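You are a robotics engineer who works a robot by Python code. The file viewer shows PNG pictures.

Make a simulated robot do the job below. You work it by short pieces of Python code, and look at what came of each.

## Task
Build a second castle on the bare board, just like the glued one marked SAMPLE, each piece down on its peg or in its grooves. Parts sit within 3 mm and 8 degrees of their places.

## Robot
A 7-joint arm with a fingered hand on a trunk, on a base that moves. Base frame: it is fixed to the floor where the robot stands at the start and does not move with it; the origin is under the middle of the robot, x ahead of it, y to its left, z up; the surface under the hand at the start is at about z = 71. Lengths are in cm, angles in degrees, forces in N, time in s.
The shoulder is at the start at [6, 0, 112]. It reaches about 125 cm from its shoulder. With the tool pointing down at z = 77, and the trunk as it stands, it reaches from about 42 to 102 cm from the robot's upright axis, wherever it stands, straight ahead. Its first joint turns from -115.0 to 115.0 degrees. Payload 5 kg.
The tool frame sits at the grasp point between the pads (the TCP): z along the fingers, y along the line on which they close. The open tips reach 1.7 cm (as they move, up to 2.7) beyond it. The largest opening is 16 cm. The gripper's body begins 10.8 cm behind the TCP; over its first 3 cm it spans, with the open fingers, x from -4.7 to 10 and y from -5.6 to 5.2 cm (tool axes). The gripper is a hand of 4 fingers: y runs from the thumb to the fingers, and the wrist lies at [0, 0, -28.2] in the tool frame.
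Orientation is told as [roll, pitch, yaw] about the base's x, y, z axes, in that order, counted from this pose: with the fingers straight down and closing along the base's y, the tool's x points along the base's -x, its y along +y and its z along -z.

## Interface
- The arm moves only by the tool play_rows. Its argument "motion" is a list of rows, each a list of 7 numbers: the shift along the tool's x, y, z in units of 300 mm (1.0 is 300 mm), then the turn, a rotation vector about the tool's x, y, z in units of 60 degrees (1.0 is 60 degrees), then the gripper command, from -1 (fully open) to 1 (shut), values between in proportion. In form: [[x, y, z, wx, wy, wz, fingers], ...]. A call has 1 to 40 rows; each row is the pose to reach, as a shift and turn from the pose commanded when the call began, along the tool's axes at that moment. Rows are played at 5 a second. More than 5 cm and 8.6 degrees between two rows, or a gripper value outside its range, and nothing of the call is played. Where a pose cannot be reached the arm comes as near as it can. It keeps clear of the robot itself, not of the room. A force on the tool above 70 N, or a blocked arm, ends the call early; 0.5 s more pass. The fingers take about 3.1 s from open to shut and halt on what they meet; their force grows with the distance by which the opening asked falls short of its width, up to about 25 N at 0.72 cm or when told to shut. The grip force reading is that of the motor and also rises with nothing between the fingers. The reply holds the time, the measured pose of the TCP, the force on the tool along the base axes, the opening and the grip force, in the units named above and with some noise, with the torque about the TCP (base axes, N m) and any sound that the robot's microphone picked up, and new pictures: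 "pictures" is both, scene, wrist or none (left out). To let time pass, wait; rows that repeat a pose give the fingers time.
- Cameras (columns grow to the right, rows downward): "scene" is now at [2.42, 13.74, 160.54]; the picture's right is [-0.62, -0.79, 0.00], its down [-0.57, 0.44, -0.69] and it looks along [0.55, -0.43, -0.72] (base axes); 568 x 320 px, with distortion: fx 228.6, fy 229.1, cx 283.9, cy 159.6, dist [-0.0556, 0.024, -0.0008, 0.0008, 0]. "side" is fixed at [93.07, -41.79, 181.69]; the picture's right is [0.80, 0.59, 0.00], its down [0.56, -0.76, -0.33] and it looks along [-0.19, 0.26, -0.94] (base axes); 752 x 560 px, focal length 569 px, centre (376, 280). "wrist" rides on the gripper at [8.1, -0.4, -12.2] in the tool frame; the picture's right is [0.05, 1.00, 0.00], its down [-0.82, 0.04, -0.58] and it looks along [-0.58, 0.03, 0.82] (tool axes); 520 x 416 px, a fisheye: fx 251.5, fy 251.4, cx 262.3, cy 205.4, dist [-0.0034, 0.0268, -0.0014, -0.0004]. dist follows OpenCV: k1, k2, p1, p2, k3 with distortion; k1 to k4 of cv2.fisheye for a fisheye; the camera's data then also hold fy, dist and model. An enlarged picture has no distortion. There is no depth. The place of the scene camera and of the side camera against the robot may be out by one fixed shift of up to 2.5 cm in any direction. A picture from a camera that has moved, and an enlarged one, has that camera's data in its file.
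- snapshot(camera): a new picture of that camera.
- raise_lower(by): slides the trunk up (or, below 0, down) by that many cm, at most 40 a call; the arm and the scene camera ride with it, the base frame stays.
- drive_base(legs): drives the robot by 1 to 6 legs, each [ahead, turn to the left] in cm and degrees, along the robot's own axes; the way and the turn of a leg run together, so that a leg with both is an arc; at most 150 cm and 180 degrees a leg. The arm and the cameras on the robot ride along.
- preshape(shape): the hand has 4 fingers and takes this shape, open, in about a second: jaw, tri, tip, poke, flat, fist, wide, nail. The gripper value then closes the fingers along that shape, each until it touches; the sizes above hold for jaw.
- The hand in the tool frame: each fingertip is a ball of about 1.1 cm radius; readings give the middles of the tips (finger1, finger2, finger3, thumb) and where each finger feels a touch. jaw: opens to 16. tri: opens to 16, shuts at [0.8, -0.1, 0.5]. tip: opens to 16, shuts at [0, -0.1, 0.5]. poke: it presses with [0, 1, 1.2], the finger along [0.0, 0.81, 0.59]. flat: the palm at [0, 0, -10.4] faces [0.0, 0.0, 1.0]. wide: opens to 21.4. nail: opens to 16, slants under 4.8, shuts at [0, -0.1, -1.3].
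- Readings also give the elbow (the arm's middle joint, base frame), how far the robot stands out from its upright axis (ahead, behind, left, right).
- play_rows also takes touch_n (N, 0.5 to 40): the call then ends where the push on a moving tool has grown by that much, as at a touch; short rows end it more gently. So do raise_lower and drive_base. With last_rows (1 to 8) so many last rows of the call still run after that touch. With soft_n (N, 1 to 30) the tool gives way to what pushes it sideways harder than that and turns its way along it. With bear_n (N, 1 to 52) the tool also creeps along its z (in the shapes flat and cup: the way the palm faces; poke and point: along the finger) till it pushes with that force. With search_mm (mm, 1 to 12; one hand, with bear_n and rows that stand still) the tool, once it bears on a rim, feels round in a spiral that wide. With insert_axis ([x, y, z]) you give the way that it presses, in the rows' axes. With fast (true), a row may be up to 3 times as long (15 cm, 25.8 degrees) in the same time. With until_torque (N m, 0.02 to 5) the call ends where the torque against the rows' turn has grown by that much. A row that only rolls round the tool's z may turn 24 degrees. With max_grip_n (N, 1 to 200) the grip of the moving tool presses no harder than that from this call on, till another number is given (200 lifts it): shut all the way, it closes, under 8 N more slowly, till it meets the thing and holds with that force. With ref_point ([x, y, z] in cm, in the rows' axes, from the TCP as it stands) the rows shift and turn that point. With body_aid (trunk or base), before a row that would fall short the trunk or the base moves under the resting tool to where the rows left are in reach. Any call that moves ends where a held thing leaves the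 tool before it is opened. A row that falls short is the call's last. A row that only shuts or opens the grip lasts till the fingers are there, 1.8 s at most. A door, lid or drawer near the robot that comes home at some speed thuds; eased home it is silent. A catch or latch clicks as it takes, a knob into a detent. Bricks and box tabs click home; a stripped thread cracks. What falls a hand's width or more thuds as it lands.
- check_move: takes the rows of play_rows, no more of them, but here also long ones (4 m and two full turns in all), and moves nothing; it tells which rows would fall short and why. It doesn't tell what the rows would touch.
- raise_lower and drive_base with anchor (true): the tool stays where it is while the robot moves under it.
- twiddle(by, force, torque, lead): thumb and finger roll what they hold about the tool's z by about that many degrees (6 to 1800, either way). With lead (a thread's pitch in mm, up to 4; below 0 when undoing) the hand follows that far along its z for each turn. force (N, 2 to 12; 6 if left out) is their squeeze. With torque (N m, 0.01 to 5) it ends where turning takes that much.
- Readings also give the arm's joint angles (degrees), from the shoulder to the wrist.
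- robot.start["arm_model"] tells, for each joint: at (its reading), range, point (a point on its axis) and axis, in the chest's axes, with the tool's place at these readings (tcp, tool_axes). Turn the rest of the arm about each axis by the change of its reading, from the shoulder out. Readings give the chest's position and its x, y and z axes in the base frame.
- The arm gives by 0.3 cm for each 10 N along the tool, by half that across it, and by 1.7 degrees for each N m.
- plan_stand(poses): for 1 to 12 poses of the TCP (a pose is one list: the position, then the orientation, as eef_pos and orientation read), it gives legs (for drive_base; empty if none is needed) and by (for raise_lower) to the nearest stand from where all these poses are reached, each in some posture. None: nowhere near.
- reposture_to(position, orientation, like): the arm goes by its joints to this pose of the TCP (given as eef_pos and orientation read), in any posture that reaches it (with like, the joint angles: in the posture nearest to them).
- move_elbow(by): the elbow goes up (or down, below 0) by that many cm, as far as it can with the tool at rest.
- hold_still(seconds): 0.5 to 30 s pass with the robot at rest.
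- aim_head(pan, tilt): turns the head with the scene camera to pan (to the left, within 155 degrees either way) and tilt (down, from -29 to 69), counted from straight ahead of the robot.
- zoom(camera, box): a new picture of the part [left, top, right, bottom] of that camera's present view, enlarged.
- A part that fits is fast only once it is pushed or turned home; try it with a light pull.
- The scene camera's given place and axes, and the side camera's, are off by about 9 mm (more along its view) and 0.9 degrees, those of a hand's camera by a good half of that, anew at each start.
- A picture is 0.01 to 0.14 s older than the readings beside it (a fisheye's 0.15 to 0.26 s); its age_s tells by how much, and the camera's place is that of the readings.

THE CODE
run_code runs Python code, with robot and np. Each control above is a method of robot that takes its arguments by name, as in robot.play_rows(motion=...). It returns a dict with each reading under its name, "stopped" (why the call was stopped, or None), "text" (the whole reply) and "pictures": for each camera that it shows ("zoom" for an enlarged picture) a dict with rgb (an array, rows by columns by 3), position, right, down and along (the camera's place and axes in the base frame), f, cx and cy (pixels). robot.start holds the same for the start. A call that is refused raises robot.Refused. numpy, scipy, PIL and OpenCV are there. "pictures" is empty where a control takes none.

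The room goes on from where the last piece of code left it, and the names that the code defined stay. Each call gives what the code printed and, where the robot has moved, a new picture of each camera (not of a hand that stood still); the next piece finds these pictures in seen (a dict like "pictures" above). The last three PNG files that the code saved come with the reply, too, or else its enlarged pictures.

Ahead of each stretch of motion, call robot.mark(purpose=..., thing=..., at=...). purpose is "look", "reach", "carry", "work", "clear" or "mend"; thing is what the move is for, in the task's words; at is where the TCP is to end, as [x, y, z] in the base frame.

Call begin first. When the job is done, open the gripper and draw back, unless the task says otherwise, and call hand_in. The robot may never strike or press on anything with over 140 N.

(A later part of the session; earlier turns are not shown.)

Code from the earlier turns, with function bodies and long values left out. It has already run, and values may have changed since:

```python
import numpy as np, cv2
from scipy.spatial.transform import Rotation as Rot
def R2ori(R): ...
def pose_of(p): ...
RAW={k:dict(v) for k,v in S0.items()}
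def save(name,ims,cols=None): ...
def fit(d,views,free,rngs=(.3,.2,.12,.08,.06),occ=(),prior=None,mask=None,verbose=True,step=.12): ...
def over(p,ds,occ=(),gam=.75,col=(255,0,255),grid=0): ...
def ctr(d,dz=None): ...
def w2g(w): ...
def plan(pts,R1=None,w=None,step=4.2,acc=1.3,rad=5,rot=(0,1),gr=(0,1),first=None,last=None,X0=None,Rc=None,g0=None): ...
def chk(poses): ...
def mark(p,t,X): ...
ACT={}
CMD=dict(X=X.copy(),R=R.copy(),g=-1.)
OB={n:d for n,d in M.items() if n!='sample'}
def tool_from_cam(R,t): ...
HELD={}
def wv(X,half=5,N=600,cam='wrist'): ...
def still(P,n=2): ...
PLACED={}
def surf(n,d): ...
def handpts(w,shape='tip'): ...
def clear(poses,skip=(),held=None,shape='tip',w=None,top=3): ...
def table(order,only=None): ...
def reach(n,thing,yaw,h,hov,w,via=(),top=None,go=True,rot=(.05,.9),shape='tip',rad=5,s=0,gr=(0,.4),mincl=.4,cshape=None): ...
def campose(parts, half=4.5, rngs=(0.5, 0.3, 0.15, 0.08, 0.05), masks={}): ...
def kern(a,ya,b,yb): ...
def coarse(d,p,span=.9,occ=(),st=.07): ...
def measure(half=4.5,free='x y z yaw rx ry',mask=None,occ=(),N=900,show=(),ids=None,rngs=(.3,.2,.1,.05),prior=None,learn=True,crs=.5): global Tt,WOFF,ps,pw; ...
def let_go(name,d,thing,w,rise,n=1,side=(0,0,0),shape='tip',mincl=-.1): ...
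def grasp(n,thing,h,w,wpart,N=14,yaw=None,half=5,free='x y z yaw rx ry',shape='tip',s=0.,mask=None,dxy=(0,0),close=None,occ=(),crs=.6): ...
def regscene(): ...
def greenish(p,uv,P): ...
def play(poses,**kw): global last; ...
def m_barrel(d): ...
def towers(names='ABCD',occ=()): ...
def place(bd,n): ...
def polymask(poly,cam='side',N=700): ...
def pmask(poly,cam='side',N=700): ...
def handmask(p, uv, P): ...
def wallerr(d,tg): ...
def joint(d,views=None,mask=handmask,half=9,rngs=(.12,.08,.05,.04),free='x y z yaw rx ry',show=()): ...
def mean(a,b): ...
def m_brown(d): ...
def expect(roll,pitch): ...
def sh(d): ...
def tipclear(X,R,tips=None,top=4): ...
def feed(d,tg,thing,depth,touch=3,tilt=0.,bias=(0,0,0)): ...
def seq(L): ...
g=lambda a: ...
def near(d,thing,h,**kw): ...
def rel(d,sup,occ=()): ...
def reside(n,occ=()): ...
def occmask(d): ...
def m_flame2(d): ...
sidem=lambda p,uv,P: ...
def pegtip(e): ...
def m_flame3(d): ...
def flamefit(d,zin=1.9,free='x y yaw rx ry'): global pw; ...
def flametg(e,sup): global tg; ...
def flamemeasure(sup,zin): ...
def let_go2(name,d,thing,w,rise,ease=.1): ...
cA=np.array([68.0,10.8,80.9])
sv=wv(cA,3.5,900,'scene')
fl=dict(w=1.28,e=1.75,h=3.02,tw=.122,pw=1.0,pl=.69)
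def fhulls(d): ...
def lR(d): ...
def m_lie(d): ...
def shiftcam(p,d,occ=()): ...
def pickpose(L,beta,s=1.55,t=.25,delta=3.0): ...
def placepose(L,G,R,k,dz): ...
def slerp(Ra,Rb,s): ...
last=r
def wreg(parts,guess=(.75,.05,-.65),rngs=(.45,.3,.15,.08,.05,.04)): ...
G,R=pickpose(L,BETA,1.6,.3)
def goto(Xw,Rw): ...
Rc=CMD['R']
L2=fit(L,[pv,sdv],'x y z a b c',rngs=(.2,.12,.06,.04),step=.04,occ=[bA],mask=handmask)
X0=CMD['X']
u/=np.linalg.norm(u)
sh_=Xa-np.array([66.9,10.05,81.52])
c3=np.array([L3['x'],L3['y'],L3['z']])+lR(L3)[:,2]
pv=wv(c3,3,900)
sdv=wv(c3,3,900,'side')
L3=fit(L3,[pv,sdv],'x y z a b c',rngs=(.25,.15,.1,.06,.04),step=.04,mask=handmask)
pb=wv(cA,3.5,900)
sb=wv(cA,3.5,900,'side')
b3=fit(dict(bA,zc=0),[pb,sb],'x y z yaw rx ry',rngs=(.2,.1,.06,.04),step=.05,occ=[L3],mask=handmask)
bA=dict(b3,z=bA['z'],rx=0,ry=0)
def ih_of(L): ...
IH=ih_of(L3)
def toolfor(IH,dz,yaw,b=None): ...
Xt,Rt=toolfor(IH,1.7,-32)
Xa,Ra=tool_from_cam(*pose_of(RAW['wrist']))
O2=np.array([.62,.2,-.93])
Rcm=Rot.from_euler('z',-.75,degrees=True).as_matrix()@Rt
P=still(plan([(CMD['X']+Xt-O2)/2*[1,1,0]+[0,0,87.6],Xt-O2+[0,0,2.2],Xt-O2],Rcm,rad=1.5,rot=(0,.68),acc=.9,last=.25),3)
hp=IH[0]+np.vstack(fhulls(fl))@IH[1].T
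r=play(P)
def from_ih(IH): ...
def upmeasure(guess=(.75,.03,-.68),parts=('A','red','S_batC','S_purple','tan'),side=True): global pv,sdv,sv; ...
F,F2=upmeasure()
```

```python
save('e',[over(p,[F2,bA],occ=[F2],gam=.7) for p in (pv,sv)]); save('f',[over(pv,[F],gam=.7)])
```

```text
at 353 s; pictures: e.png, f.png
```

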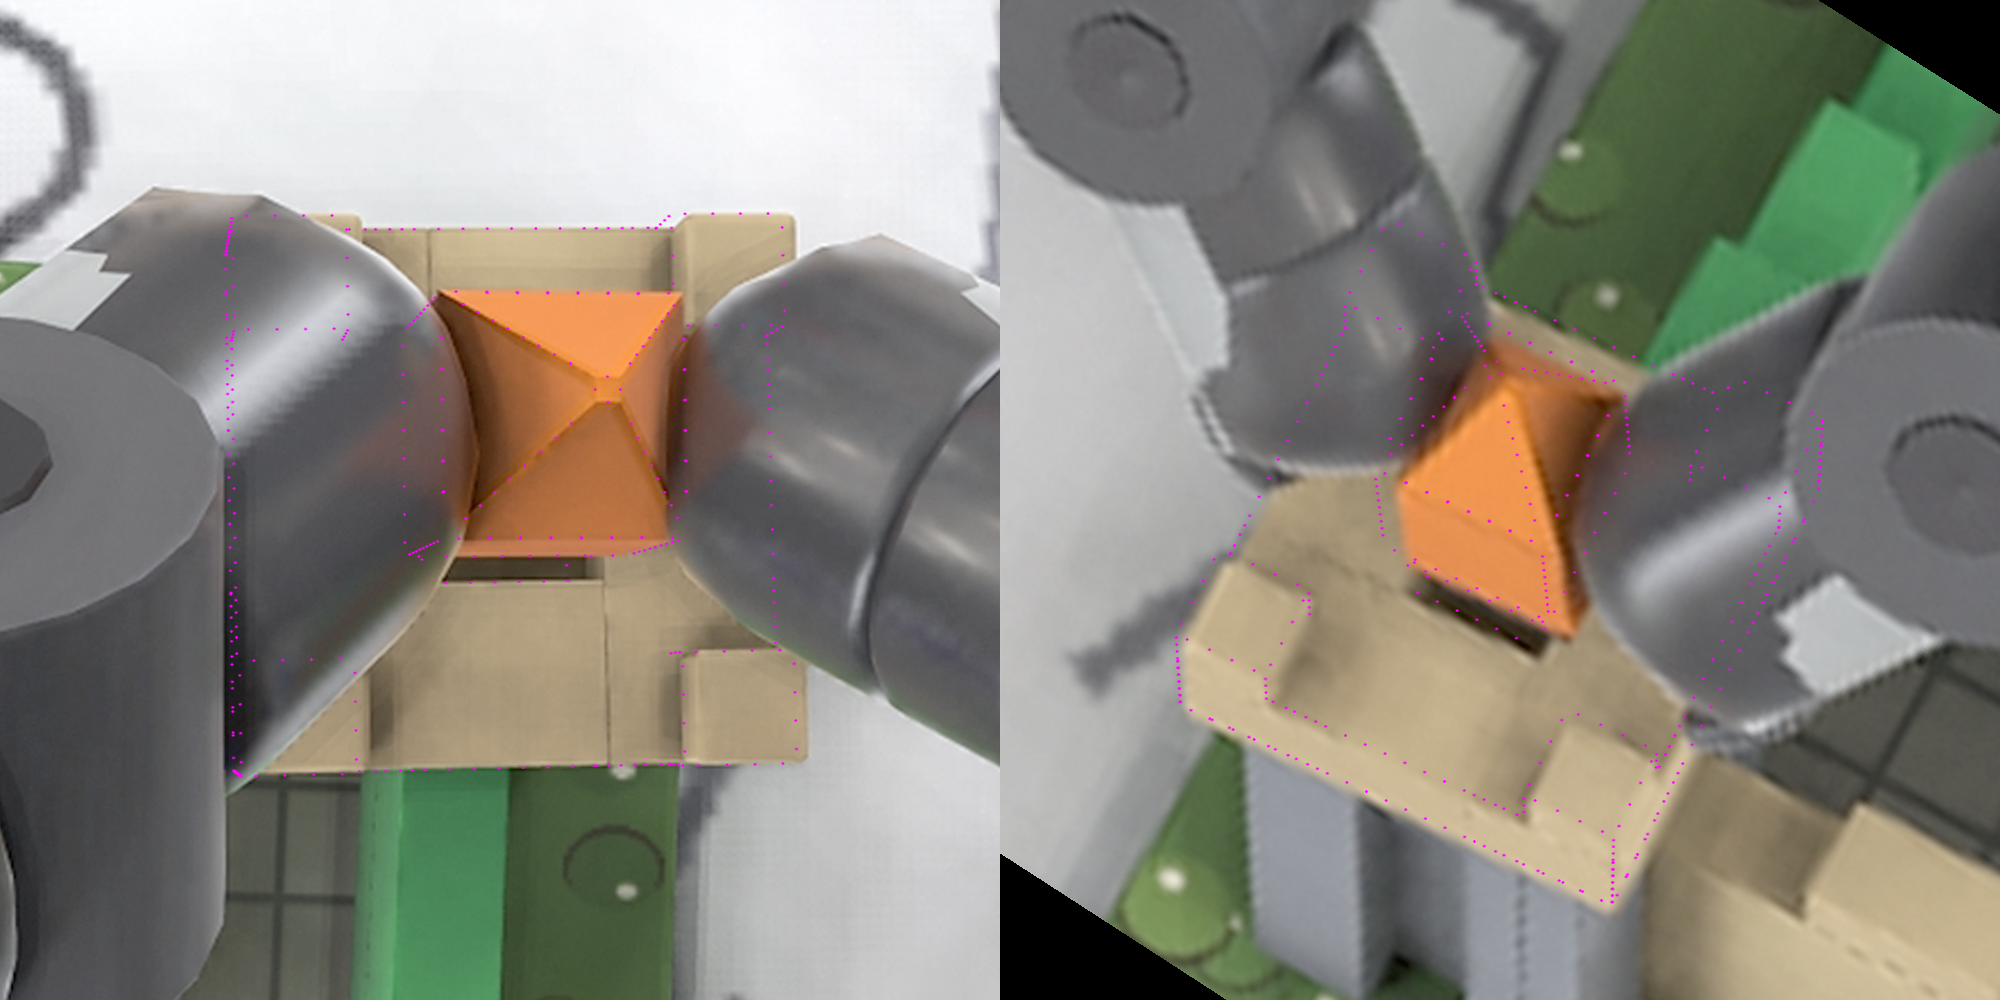

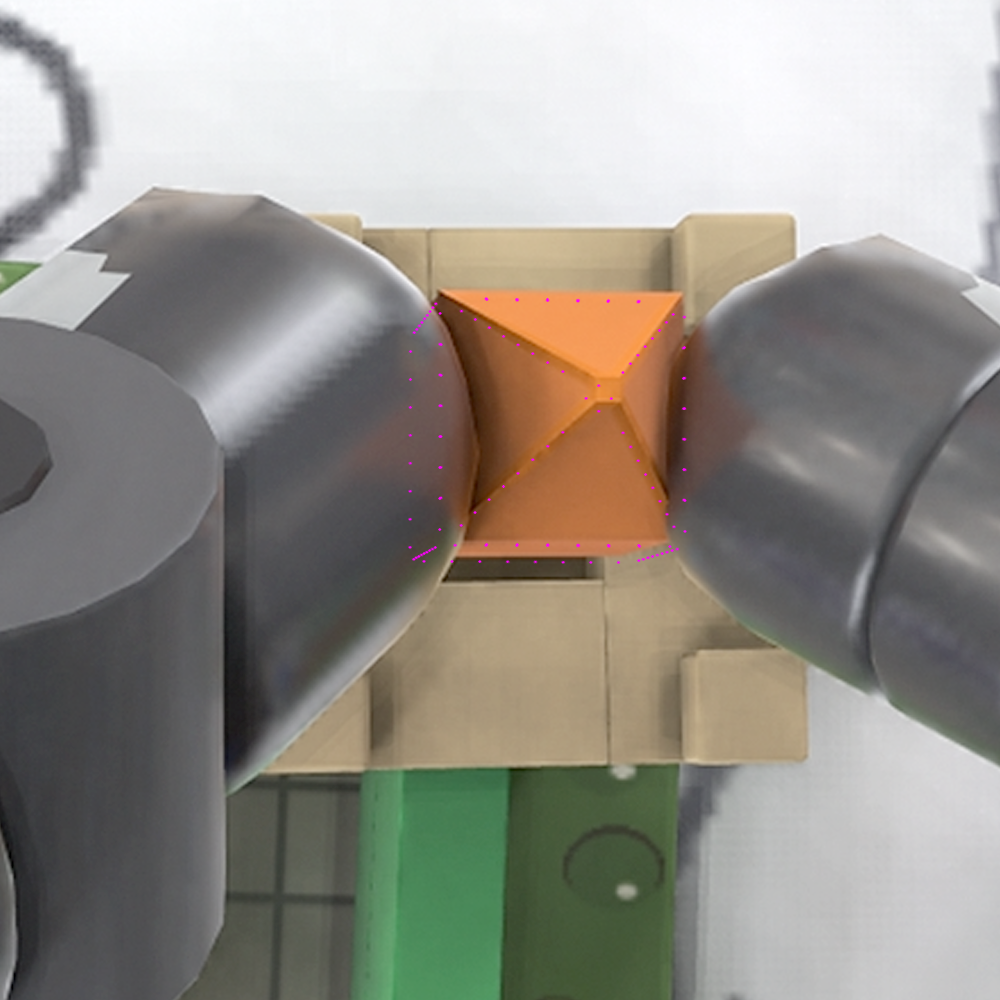

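```python
def colmask(p,uv,P):
    # keep edge points that have the part's own colour (tan or orange) on one side
    im=p['rgb'].astype(float); H,W=im.shape[:2]; ok=np.zeros(len(uv),bool)
    for dx,dy in((9,0),(-9,0),(0,9),(0,-9)):
        c=im[np.clip((uv[:,1]+dy).astype(int),0,H-1),np.clip((uv[:,0]+dx).astype(int),0,W-1)]; ok|=(c[:,0]>1.25*c[:,2])&(c[:,0]>c[:,1])&(c[:,0]>60)
    c=im[np.clip(uv[:,1].astype(int),0,H-1),np.clip(uv[:,0].astype(int),0,W-1)]
    return ok
def align(p,F,init=(0,0),free='x y'):
    d=dict(bA,x=bA['x']+init[0],y=bA['y']+init[1]); m=(lambda p,uv,P: colmask(p,uv,P)&handmask(p,uv,P)) if p['cam']=='wrist' else colmask
    e=fit(d,[p],free,rngs=(.1,.06,.04),step=.03,occ=[F],mask=m); s_=np.array([bA[k]-e[k] for k in 'xyz']); print(p['cam'],'shift',s_.round(3)); p['t']=p['t']+s_; return s_
ty=CMD['R'][:,1]
s_=align(pv,F,.075*ty[:2],'x y z'); RAW['wrist']['t']=RAW['wrist']['t']+s_
align(sv,F,(0,.05)); F=from_ih(IH)
def tipoff(nm,f):
    R_=lR(f); tip=np.array([f['x'],f['y'],f['z']])-.8*R_[:,2]; v=tip-[bA['x'],bA['y'],bA['z']+bA['e']]; print(nm,'peg tip - hole',v.round(3),'axis',np.degrees(R_[:2,2]).round(1),'yaw %.1f'%np.degrees(np.arctan2(R_[1,0],R_[0,0]))); return v
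def orange(p,uv,P):
    im=p['rgb'].astype(float); H,W=im.shape[:2]; ok=np.zeros(len(uv),bool)
    for dx,dy in((8,0),(-8,0),(0,8),(0,-8)):
        c=im[np.clip((uv[:,1]+dy).astype(int),0,H-1),np.clip((uv[:,0]+dx).astype(int),0,W-1)]; ok|=(c[:,0]>2.5*c[:,2])&(c[:,0]>1.5*c[:,1])&(c[:,0]>90)
    return ok&(handmask(p,uv,P) if p['cam']=='wrist' else True)
tipoff('in-hand',F); F2=fit(F,[pv],'x y a b c',rngs=(.08,.05,.04),step=.03,mask=orange); tipoff('wrist',F2)
F3=fit(F,[pv,sv],'x y z a b c',rngs=(.1,.06,.04),step=.03,mask=orange); tipoff('both',F3)
save('e',[over(p,[F3,bA],occ=[F3],gam=.7) for p in (pv,sv)])
```

```text
x=68.64 y=11.28 z=78.56 | wrist n415 med0.003
wrist shift [-0.04 -0.08  0.02]
x=68.54 y=11.20 | scene n765 med0.011
scene shift [0.07 0.   0.  ]
in-hand peg tip - hole [-0.23 -0.1   1.05] axis [0.1 0.4] yaw -31.8
x=68.32 y=11.08 a=-2.38 b=0.35 c=-31.20 | wrist n379 med0.004
wrist peg tip - hole [-0.3  -0.16  1.05] axis [1.  2.2] yaw -31.2
x=68.29 y=11.02 z=81.68 a=-3.40 b=0.72 c=-31.21 | wrist n386 med0.006 scene n448 med0.011
both peg tip - hole [-0.34 -0.23  1.11] axis [1.6 3. ] yaw -31.2
at 353 s; pictures: e.png
```

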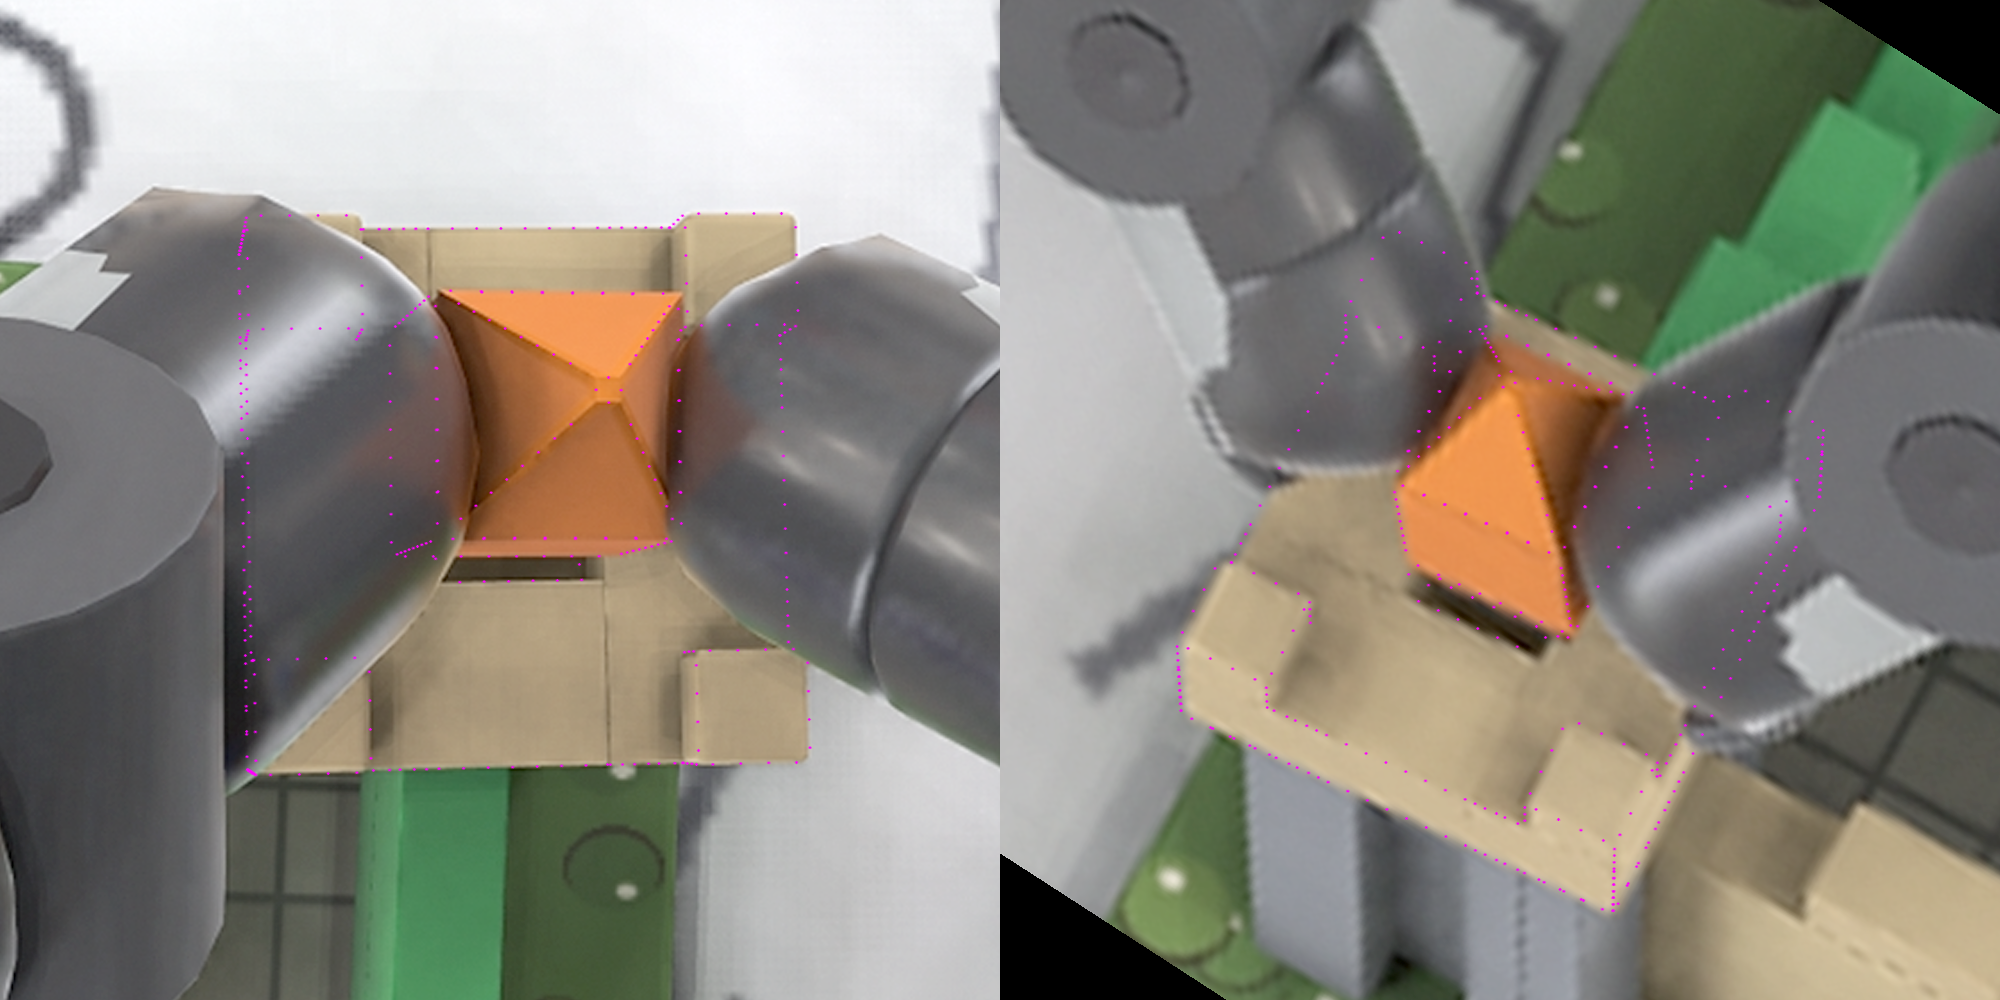

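```python
Fm=dict(F3,**{k:(F2[k]+F3[k])/2 for k in 'xyzabc'}); IH=ih_of(Fm); print(IH[0].round(3)); v=tipoff('mean',Fm)
def tipmove(v,h,**kw):
    X1=CMD['X']-[v[0],v[1],0]; dz=v[2]-h; mark('mend','flame',[68.9,10.9,82.0])
    return play(still([(X1-[0,0,dz*.45],CMD['R'],1.),(X1-[0,0,dz],CMD['R'],1.)],3),**kw)
def upm(prev):
    global pv,sv,IH
    raw=RAW['wrist']; raw.pop('R',None); raw.pop('t',None); R_,t_=pose_of(raw); Xr,_=tool_from_cam(R_,t_)
    raw['R'],raw['t']=R_,t_+CMD['X']+prev-Xr
    F=from_ih(IH); pv=wv(ctr(bA),3.2,1000); sv=wv(ctr(bA)+[0,0,1.5],3.5,1000,'scene')
    c=coarse(bA,pv,.25,[F],.035); s_=align(pv,F,(c['x']-bA['x'],c['y']-bA['y']),'x y z'); raw['t']=raw['t']+s_
    c=coarse(bA,sv,.35,[F],.05); align(sv,F,(c['x']-bA['x'],c['y']-bA['y'])); F=from_ih(IH); tipoff('in-hand',F)
    F2=fit(F,[pv],'x y a b c',rngs=(.08,.05,.04),step=.03,mask=orange); tipoff('wrist',F2)
    F3=fit(F,[pv,sv],'x y z a b c',rngs=(.1,.06,.04),step=.03,mask=orange); tipoff('both',F3)
    save('e',[over(p,[F3,bA],occ=[F3],gam=.7) for p in (pv,sv)]); return F,F2,F3
prev=tool_from_cam(*pose_of(RAW['wrist']))[0]-CMD['X']
r=tipmove(v,.42); F,F2,F3=upm(prev)
```

```text
[-0.97 -0.26  1.97]
mean peg tip - hole [-0.32 -0.19  1.08] axis [1.3 2.6] yaw -31.2
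t 354.0 stop None | cmd [68.65 10.92 83.93] [  6.9  38.5 -30.8] cam [68.58 10.93 83.72] [  6.34  38.19 -30.24] eef [68.34, 11.01, 83.71] [6.5, 38.3, -30.2] F [-0.2, -0.7, 0.4] w 0.86 gf 4.5 q [ 29.  90.  26. 106. -32.  26. -44.]
  > mean force: [-0.15, 0.34, -0.09]
  > touch: [-, [-0.11, 0.58, 0.69], -, [-0.04, -0.75, 0.5]]
  > joints allow a turn about the tool's z of: [290.0, -140.0]
x=68.61 y=11.22 z=78.66 | wrist n449 med0.004
wrist shift [-0.01 -0.01 -0.08]
x=68.53 y=11.17 | scene n856 med0.007
scene shift [0.08 0.04 0.  ]
in-hand peg tip - hole [-0.   -0.02  0.34] axis [1.2 2.7] yaw -31.2
x=68.63 y=11.23 a=-2.72 b=0.32 c=-30.93 | wrist n381 med0.003
wrist peg tip - hole [ 0.01 -0.01  0.34] axis [1.  2.5] yaw -30.9
x=68.64 y=11.27 z=80.82 a=-2.09 b=0.23 c=-31.34 | wrist n378 med0.007 scene n465 med0.007
both peg tip - hole [0.03 0.04 0.26] axis [0.8 1.9] yaw -31.3
at 354 s; pictures: scene, wrist, side, e.png
```

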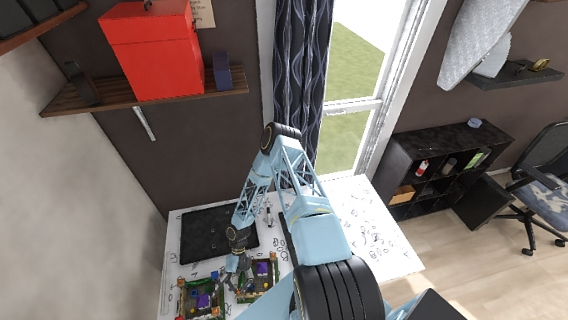

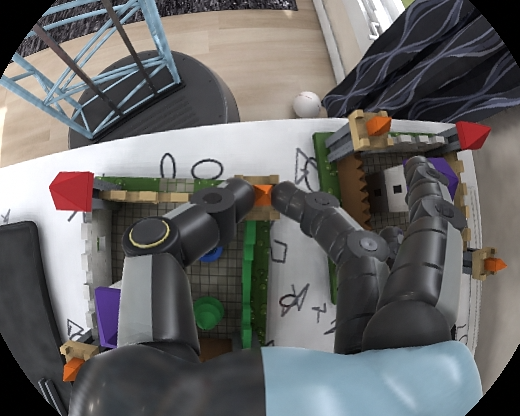

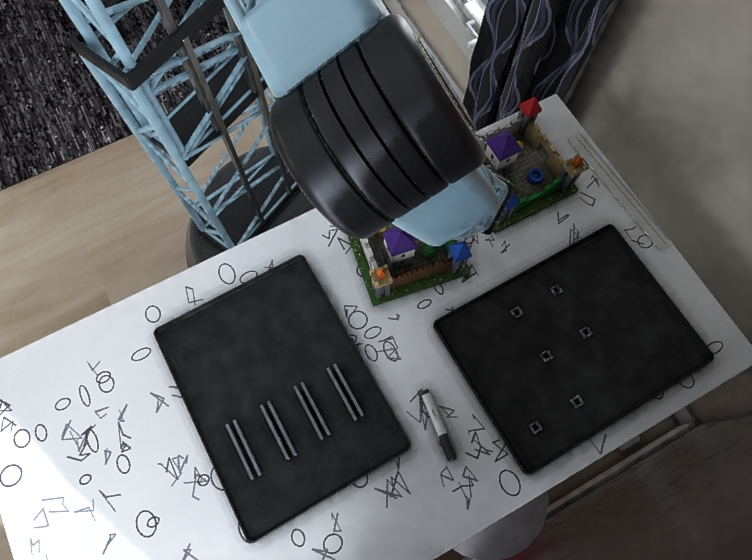

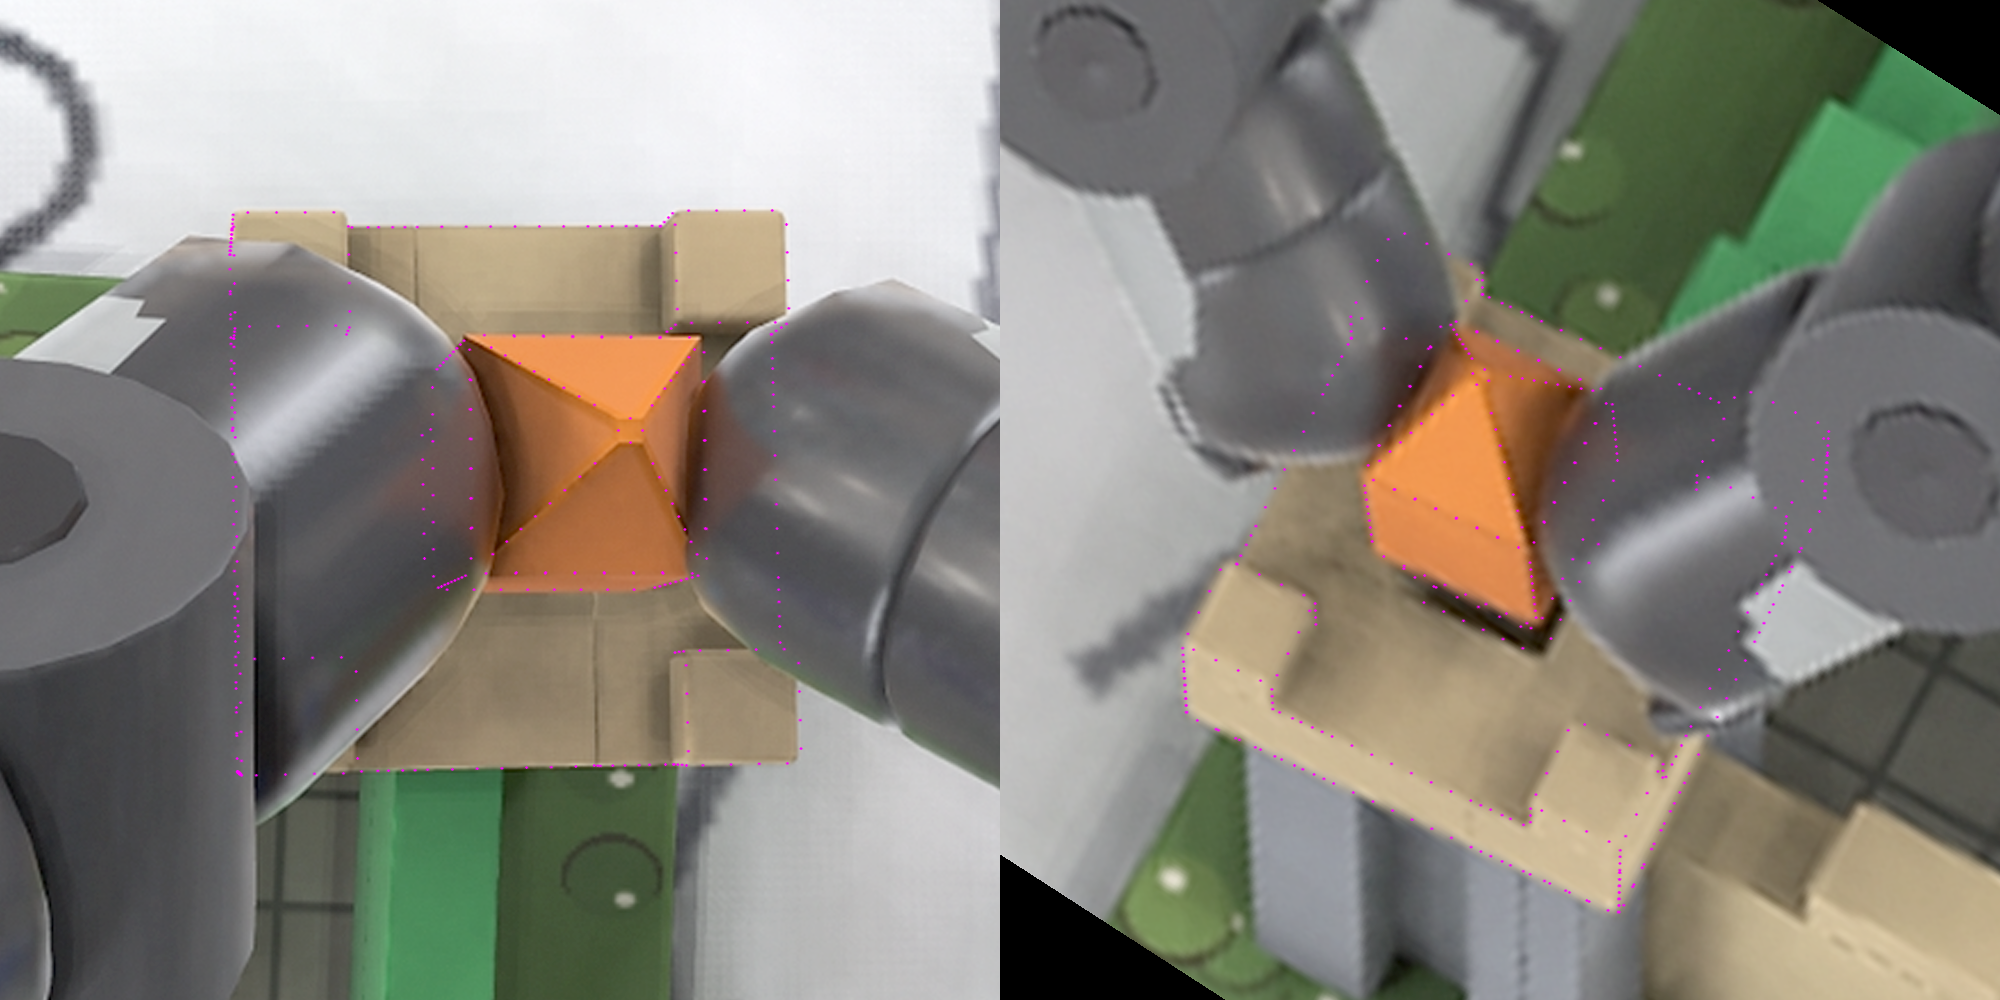

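```python
import inspect
X0=CMD['X'].copy(); R0=CMD['R'].copy()
zs=[.18,.36,.54,.72,.9,1.05]
P=still([(X0+np.array([-.015,-.025,0])*z/1.05-[0,0,z],R0,1.) for z in zs],2)
print(chk(P))
mark('mend','flame',P[-1][0])
r=play(P,touch_n=3)
print(r['stopped'])
F,F2,F3=upm(prev)
```

```text
every row is in reach
t 355.9 stop None | cmd [68.63 10.9  82.88] [0. 0. 0.] cam [68.38 10.92 82.66] [-0.46  0.09  0.93] eef [68.35, 11.04, 82.62] [6.5, 38.3, -30.2] F [-1.0, 0.5, 0.7] w 0.86 gf 4.2 q [ 29.  91.  26. 105. -32.  26. -44.]
  > mean force: [-0.15, -0.23, 0.58]
  > touch: [-, [-0.06, 0.58, 0.66], -, [0.05, -0.75, 0.55]]
  > joints allow a turn about the tool's z of: [290.0, -130.0]
None
x=68.61 y=11.21 z=78.66 | wrist n477 med0.006
wrist shift [-0.01 -0.   -0.07]
x=68.58 y=11.18 | scene n759 med0.008
scene shift [0.02 0.03 0.  ]
in-hand peg tip - hole [-0.02 -0.03 -0.7 ] axis [1.3 2.7] yaw -31.2
x=68.61 y=11.23 a=-2.25 b=0.71 c=-30.91 | wrist n388 med0.003
wrist peg tip - hole [-0.01 -0.   -0.7 ] axis [1.3 2. ] yaw -30.9
x=68.62 y=11.25 z=79.81 a=-1.89 b=0.50 c=-31.07 | wrist n380 med0.006 scene n471 med0.006
both peg tip - hole [ 0.    0.03 -0.76] axis [1.  1.7] yaw -31.1
at 356 s; pictures: scene, wrist, side, e.png
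```

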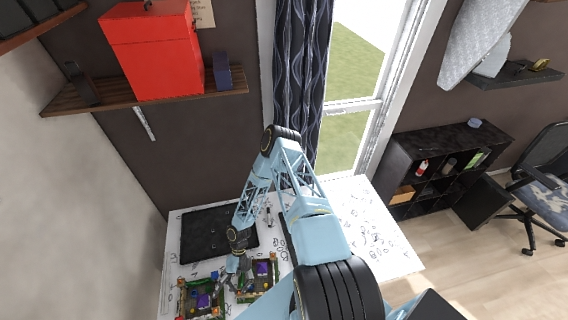

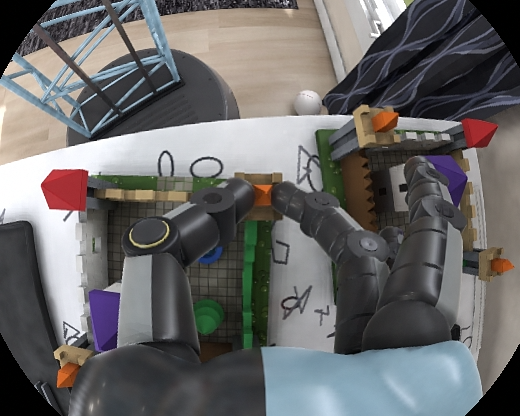

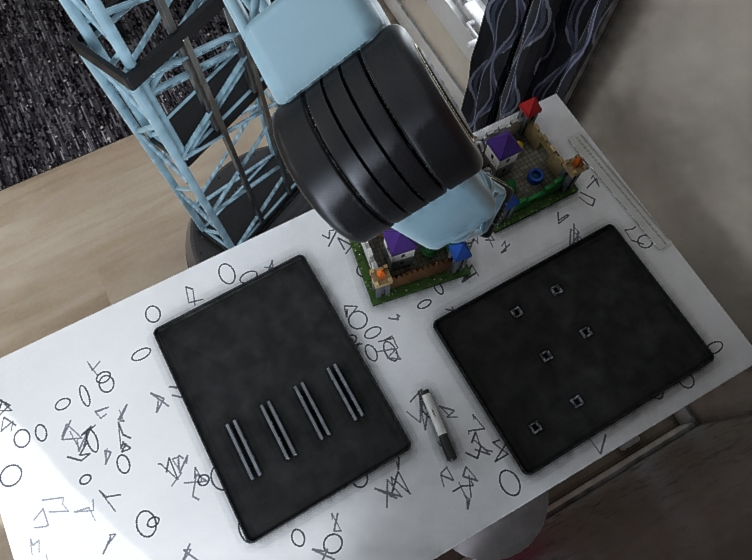

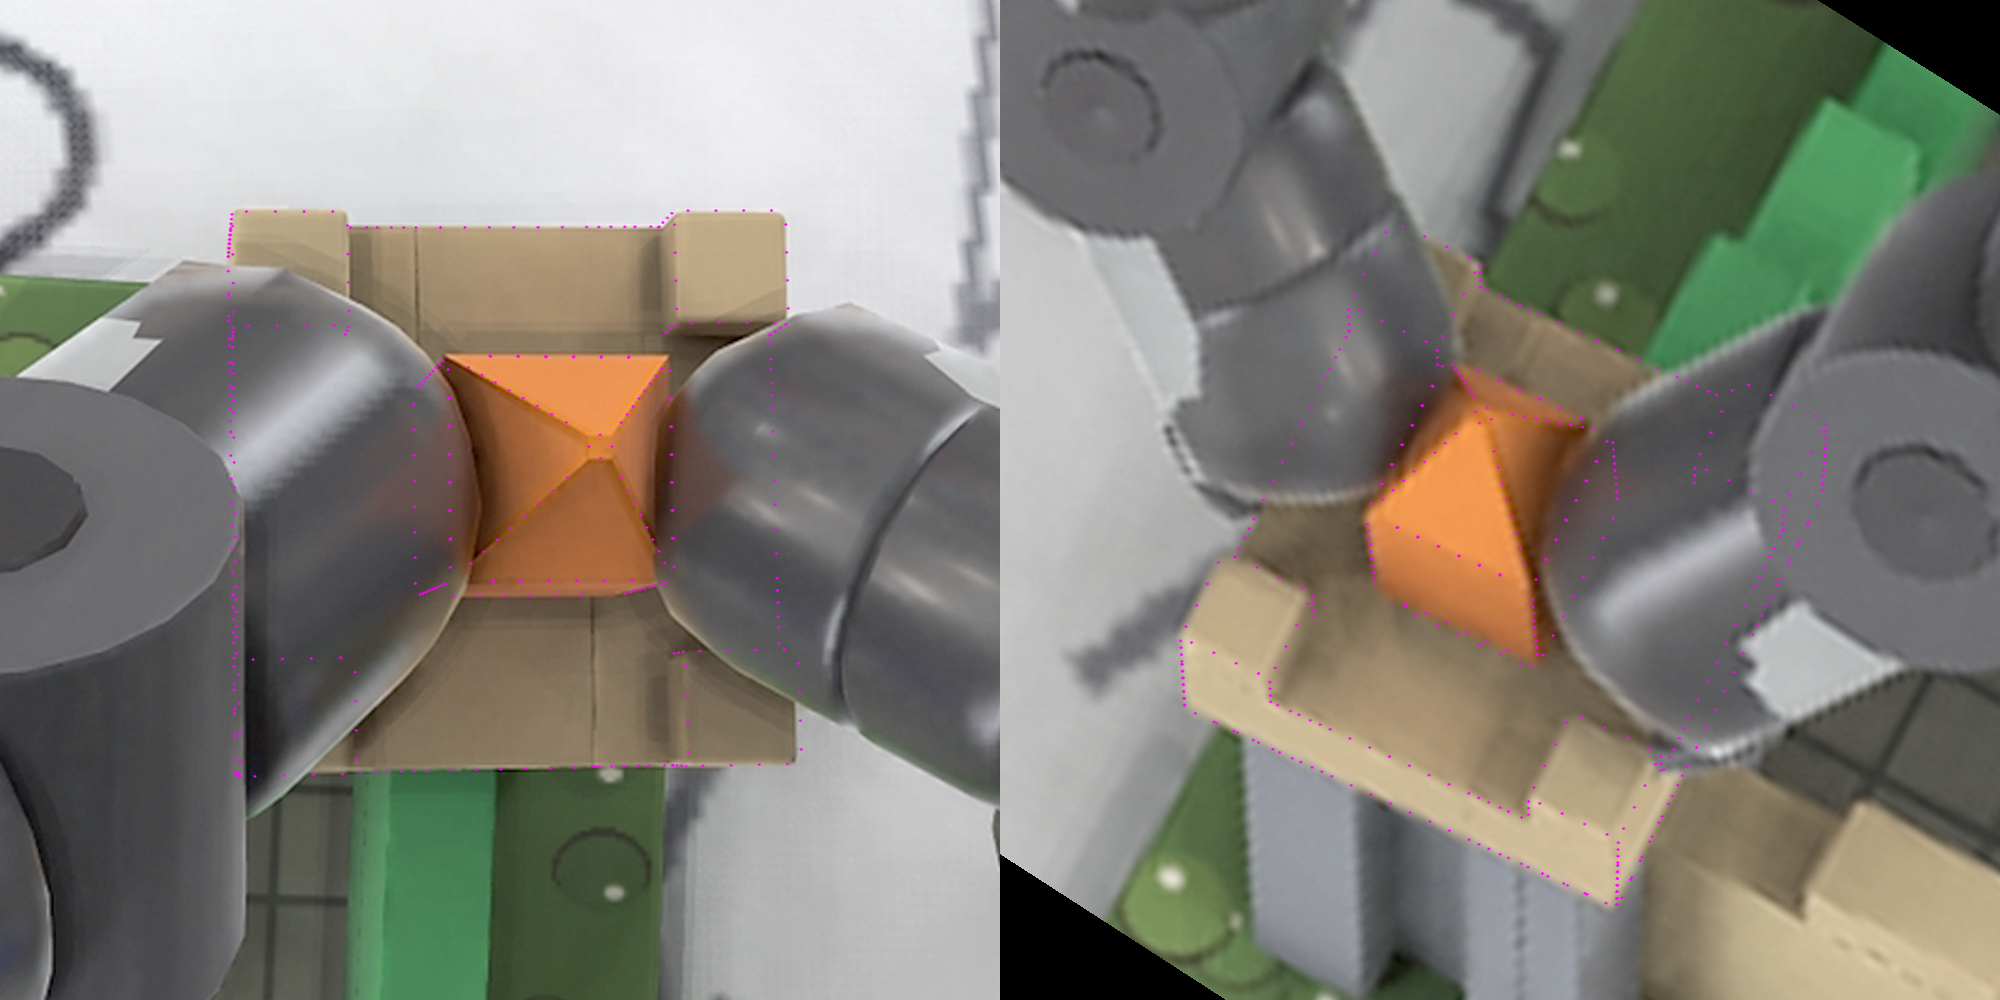

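```python
X0=CMD['X'].copy(); R0=CMD['R'].copy()
P=still([(X0-[0,0,z],R0,1.) for z in (.06,.12)],2)
mark('mend','flame',P[-1][0])
r=play(P,touch_n=2.5)
print(r['stopped'])
F,F2,F3=upm(prev)
```

```text
t 357.2 stop stopped in row 4: the force on the tool changed by as much as was asked; the commanded pose now lies on the row's line, as far along as the tool got | cmd [68.63 10.9  82.76] [0. 0. 0.] cam [68.41 10.84 82.6 ] [-0.34  0.07  0.9 ] eef [68.32, 11.01, 82.55] [6.5, 38.3, -30.2] F [0.2, 0.1, 1.9] w 0.93 gf 6.6 q [ 29.  91.  26. 105. -32.  26. -44.]
  > mean force: [0.07, -0.1, 2.59]
  > touch: [-, [-0.1, 0.64, 0.62], -, [-0.05, -0.71, 0.48]]
  > joints allow a turn about the tool's z of: [290.0, -130.0]
  > stopped in row 4: the force on the tool changed by as much as was asked; the commanded pose now lies on the row's line, as far along as the tool got
stopped in row 4: the force on the tool changed by as much as was asked; the commanded pose now lies on the row's line, as far along as the tool got
x=68.64 y=11.23 z=78.59 | wrist n481 med0.006
wrist shift [-0.03 -0.02 -0.  ]
x=68.58 y=11.19 | scene n750 med0.009
scene shift [0.02 0.01 0.  ]
in-hand peg tip - hole [-0.05 -0.05 -0.75] axis [1.3 2.6] yaw -31.2
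x=68.60 y=11.23 a=-0.64 b=0.42 c=-31.25 | wrist n396 med0.003
wrist peg tip - hole [-0.01  0.02 -0.75] axis [0.6 0.5] yaw -31.3
x=68.61 y=11.25 z=79.80 a=-0.39 b=0.31 c=-31.40 | wrist n396 med0.005 scene n473 med0.006
both peg tip - hole [ 0.    0.04 -0.77] axis [0.4 0.3] yaw -31.4
at 357 s; pictures: scene, wrist, side, e.png
```

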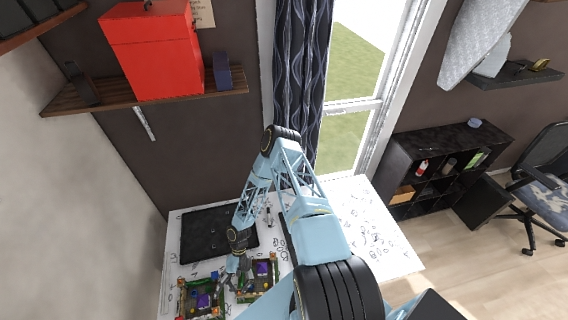

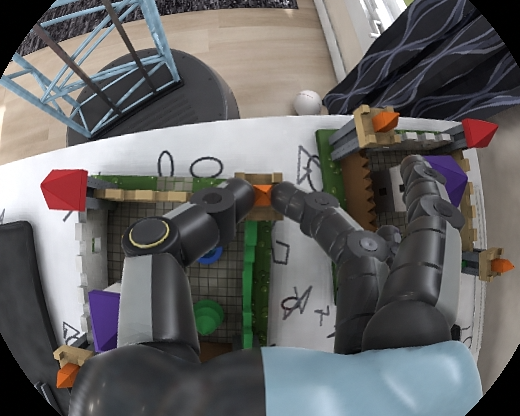

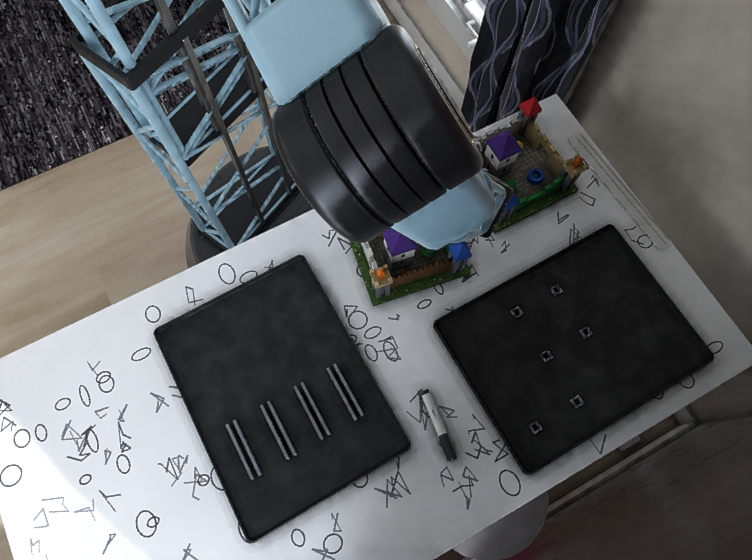

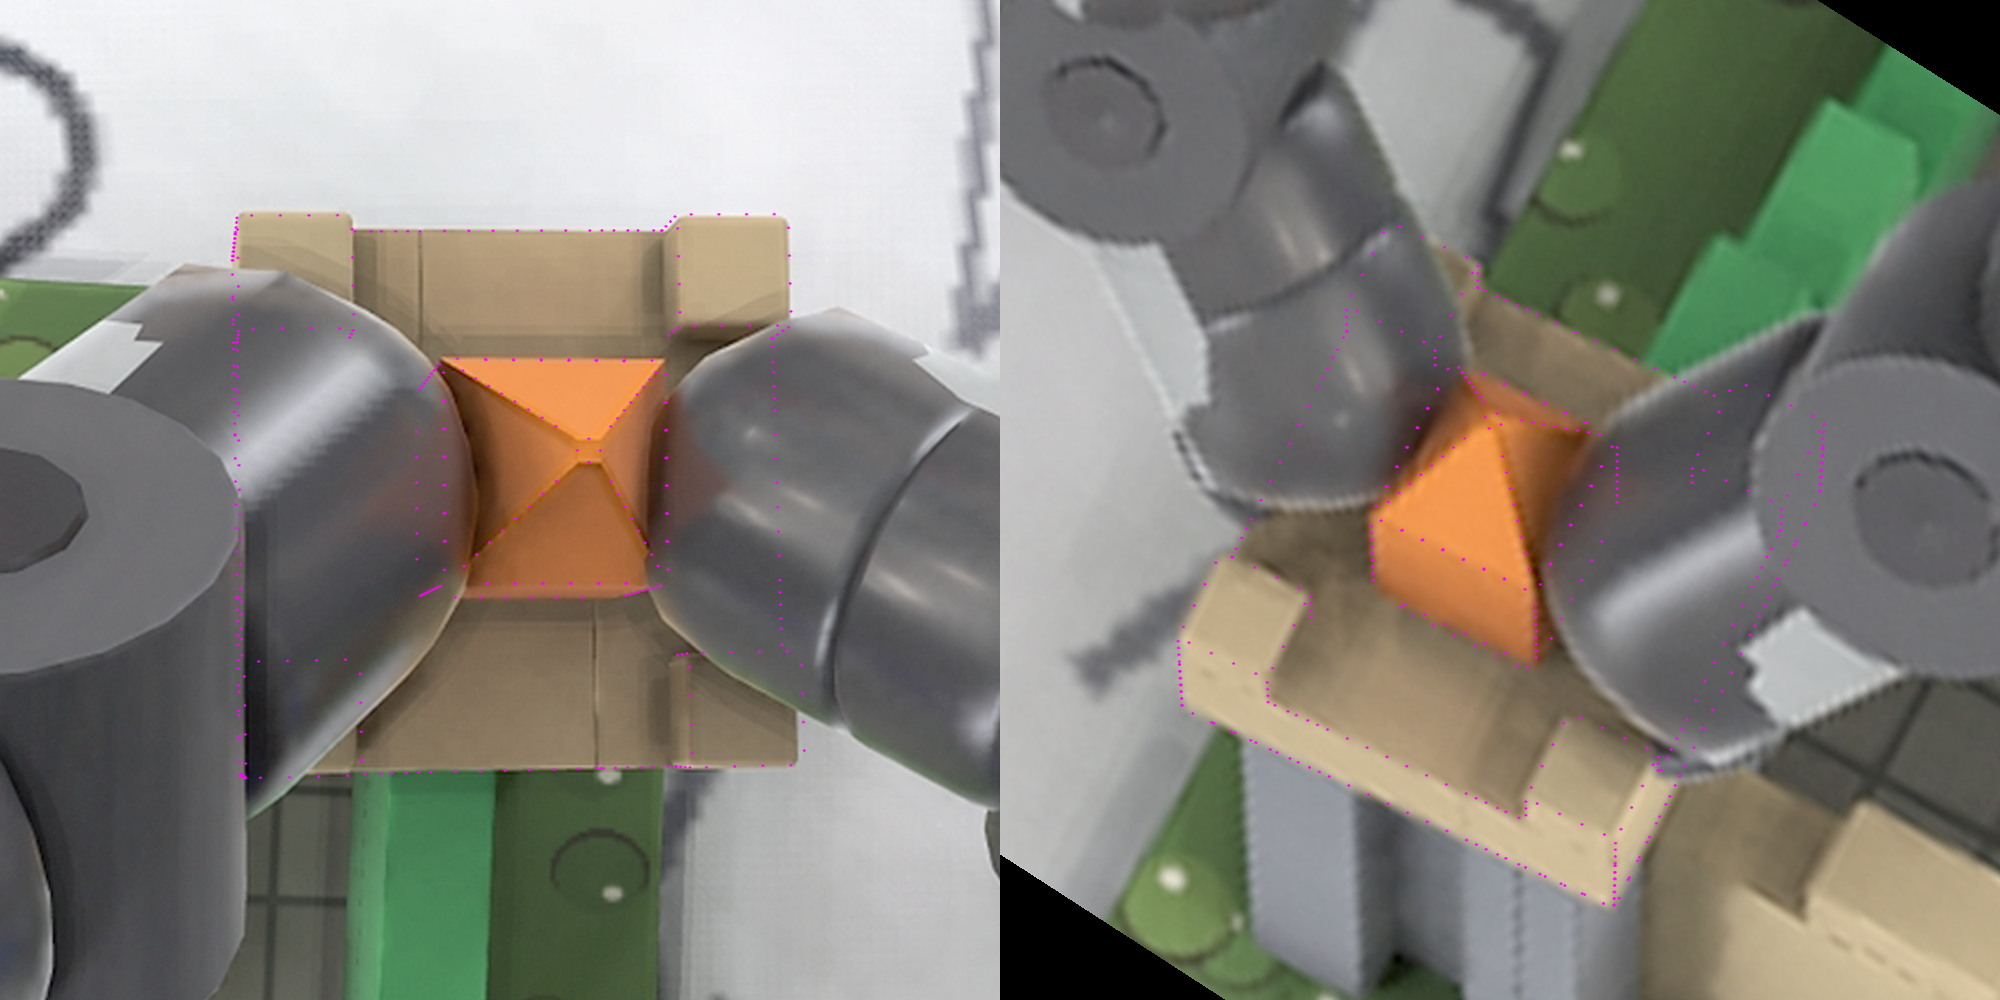

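```python
OB['fA']=dict(F3); PLACED['fA']=dict(F3); HELD.clear()
X0=CMD['X'].copy(); R0=CMD['R'].copy()
print('clear at open',clear([(X0+prev,R0,w2g(3.0))],top=6))
print('clear rising',clear([(X0+prev+[0,0,z],R0,w2g(3.0)) for z in (0,2,4,7)],top=6))
print({k:last[k] for k in last if k not in('pictures','text')})
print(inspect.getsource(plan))
```

```text
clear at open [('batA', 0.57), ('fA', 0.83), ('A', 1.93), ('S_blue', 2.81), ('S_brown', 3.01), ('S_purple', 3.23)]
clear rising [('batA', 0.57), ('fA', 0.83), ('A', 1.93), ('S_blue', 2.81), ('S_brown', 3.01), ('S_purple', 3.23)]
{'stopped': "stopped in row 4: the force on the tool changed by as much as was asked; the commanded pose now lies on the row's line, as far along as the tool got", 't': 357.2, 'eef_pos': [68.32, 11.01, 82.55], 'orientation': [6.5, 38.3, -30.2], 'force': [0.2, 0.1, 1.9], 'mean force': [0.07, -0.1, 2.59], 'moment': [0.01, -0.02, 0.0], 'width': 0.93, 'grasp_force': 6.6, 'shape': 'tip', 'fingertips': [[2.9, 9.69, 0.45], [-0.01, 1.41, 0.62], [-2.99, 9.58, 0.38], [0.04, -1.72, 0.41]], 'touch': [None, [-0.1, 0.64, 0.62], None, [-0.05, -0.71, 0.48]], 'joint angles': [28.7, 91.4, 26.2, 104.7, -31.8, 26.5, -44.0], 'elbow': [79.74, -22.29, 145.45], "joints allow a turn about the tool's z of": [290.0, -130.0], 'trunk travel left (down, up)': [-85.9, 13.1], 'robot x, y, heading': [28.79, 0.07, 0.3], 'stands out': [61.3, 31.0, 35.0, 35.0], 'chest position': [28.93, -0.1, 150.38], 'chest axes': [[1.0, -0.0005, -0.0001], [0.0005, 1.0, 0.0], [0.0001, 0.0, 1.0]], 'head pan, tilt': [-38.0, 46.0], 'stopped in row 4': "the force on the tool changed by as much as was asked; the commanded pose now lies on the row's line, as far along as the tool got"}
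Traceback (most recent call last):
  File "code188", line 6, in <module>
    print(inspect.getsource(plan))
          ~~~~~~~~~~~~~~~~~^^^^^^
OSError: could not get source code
at 357 s; pictures: none, as the robot has not moved
```

```python
from scipy.spatial.transform import Rotation as Rot
X0=CMD['X'].copy(); R0=CMD['R'].copy()
R1=Rot.from_euler('z',15,degrees=True).as_matrix()@R0
Xe=np.array([63.5,19.0,99.0])
P=plan([X0+[0,0,8.],Xe],R1=R1,w=15.9,g0=w2g(3.0),acc=1.3,first=.6,rot=(.4,1),gr=(.4,1))
for X,R,g in P: print(X.round(2),np.round(R2ori(R),1),round(8*(1-g),1))
print(clear([(X0+prev,R0,w2g(3.0))]+[(X+prev,R,g) for X,R,g in P],top=5)); print(chk(P))
mark('clear','flame',Xe)
r=play([(X0,R0,w2g(3.0))])
print(r['width'],r['touch'],r['grasp_force'],r['fingertips'])
if r['width']>2.3 and all(t is None for t in r['touch']):
    r=play(P)
else: print('NOT RISEN')
```

```text
[68.63 10.9  83.63] [0. 0. 0.] 3.0
[68.63 10.9  85.67] [0. 0. 0.] 3.0
[68.41 11.24 88.84] [0. 0. 0.] 3.0
[67.46 12.75 92.35] [-0.   0.   1.9] 5.2
[65.94 15.15 95.09] [0.  0.  7.5] 9.5
[64.65 17.19 97.16] [-0.   0.  12.2] 12.9
[63.84 18.47 98.46] [-0.   0.  14.4] 15.0
[63.5 19.  99. ] [ 0.  0. 15.] 15.9
[('batA', 0.57), ('fA', 0.83), ('A', 1.93), ('S_blue', 2.81), ('S_brown', 3.01)]
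every row is in reach
t 358.9 stop None | cmd [68.63 10.9  82.76] [0. 0. 0.] cam [68.42 10.85 82.58] [-0.35  0.07  0.88] eef [68.32, 11.02, 82.53] [6.5, 38.3, -30.2] F [0.1, 0.5, 0.1] w 2.88 gf 0.1 q [ 29.  91.  26. 105. -32.  26. -44.]
  > mean force: [-0.16, 0.05, 0.7]
  > joints allow a turn about the tool's z of: [290.0, -130.0]
Traceback (most recent call last):
  File "code190", line 10, in <module>
    print(r['width'],r['touch'],r['grasp_force'],r['fingertips'])
                     ~^^^^^^^^^
KeyError: 'touch'
at 359 s; pictures: scene, wrist, side
```

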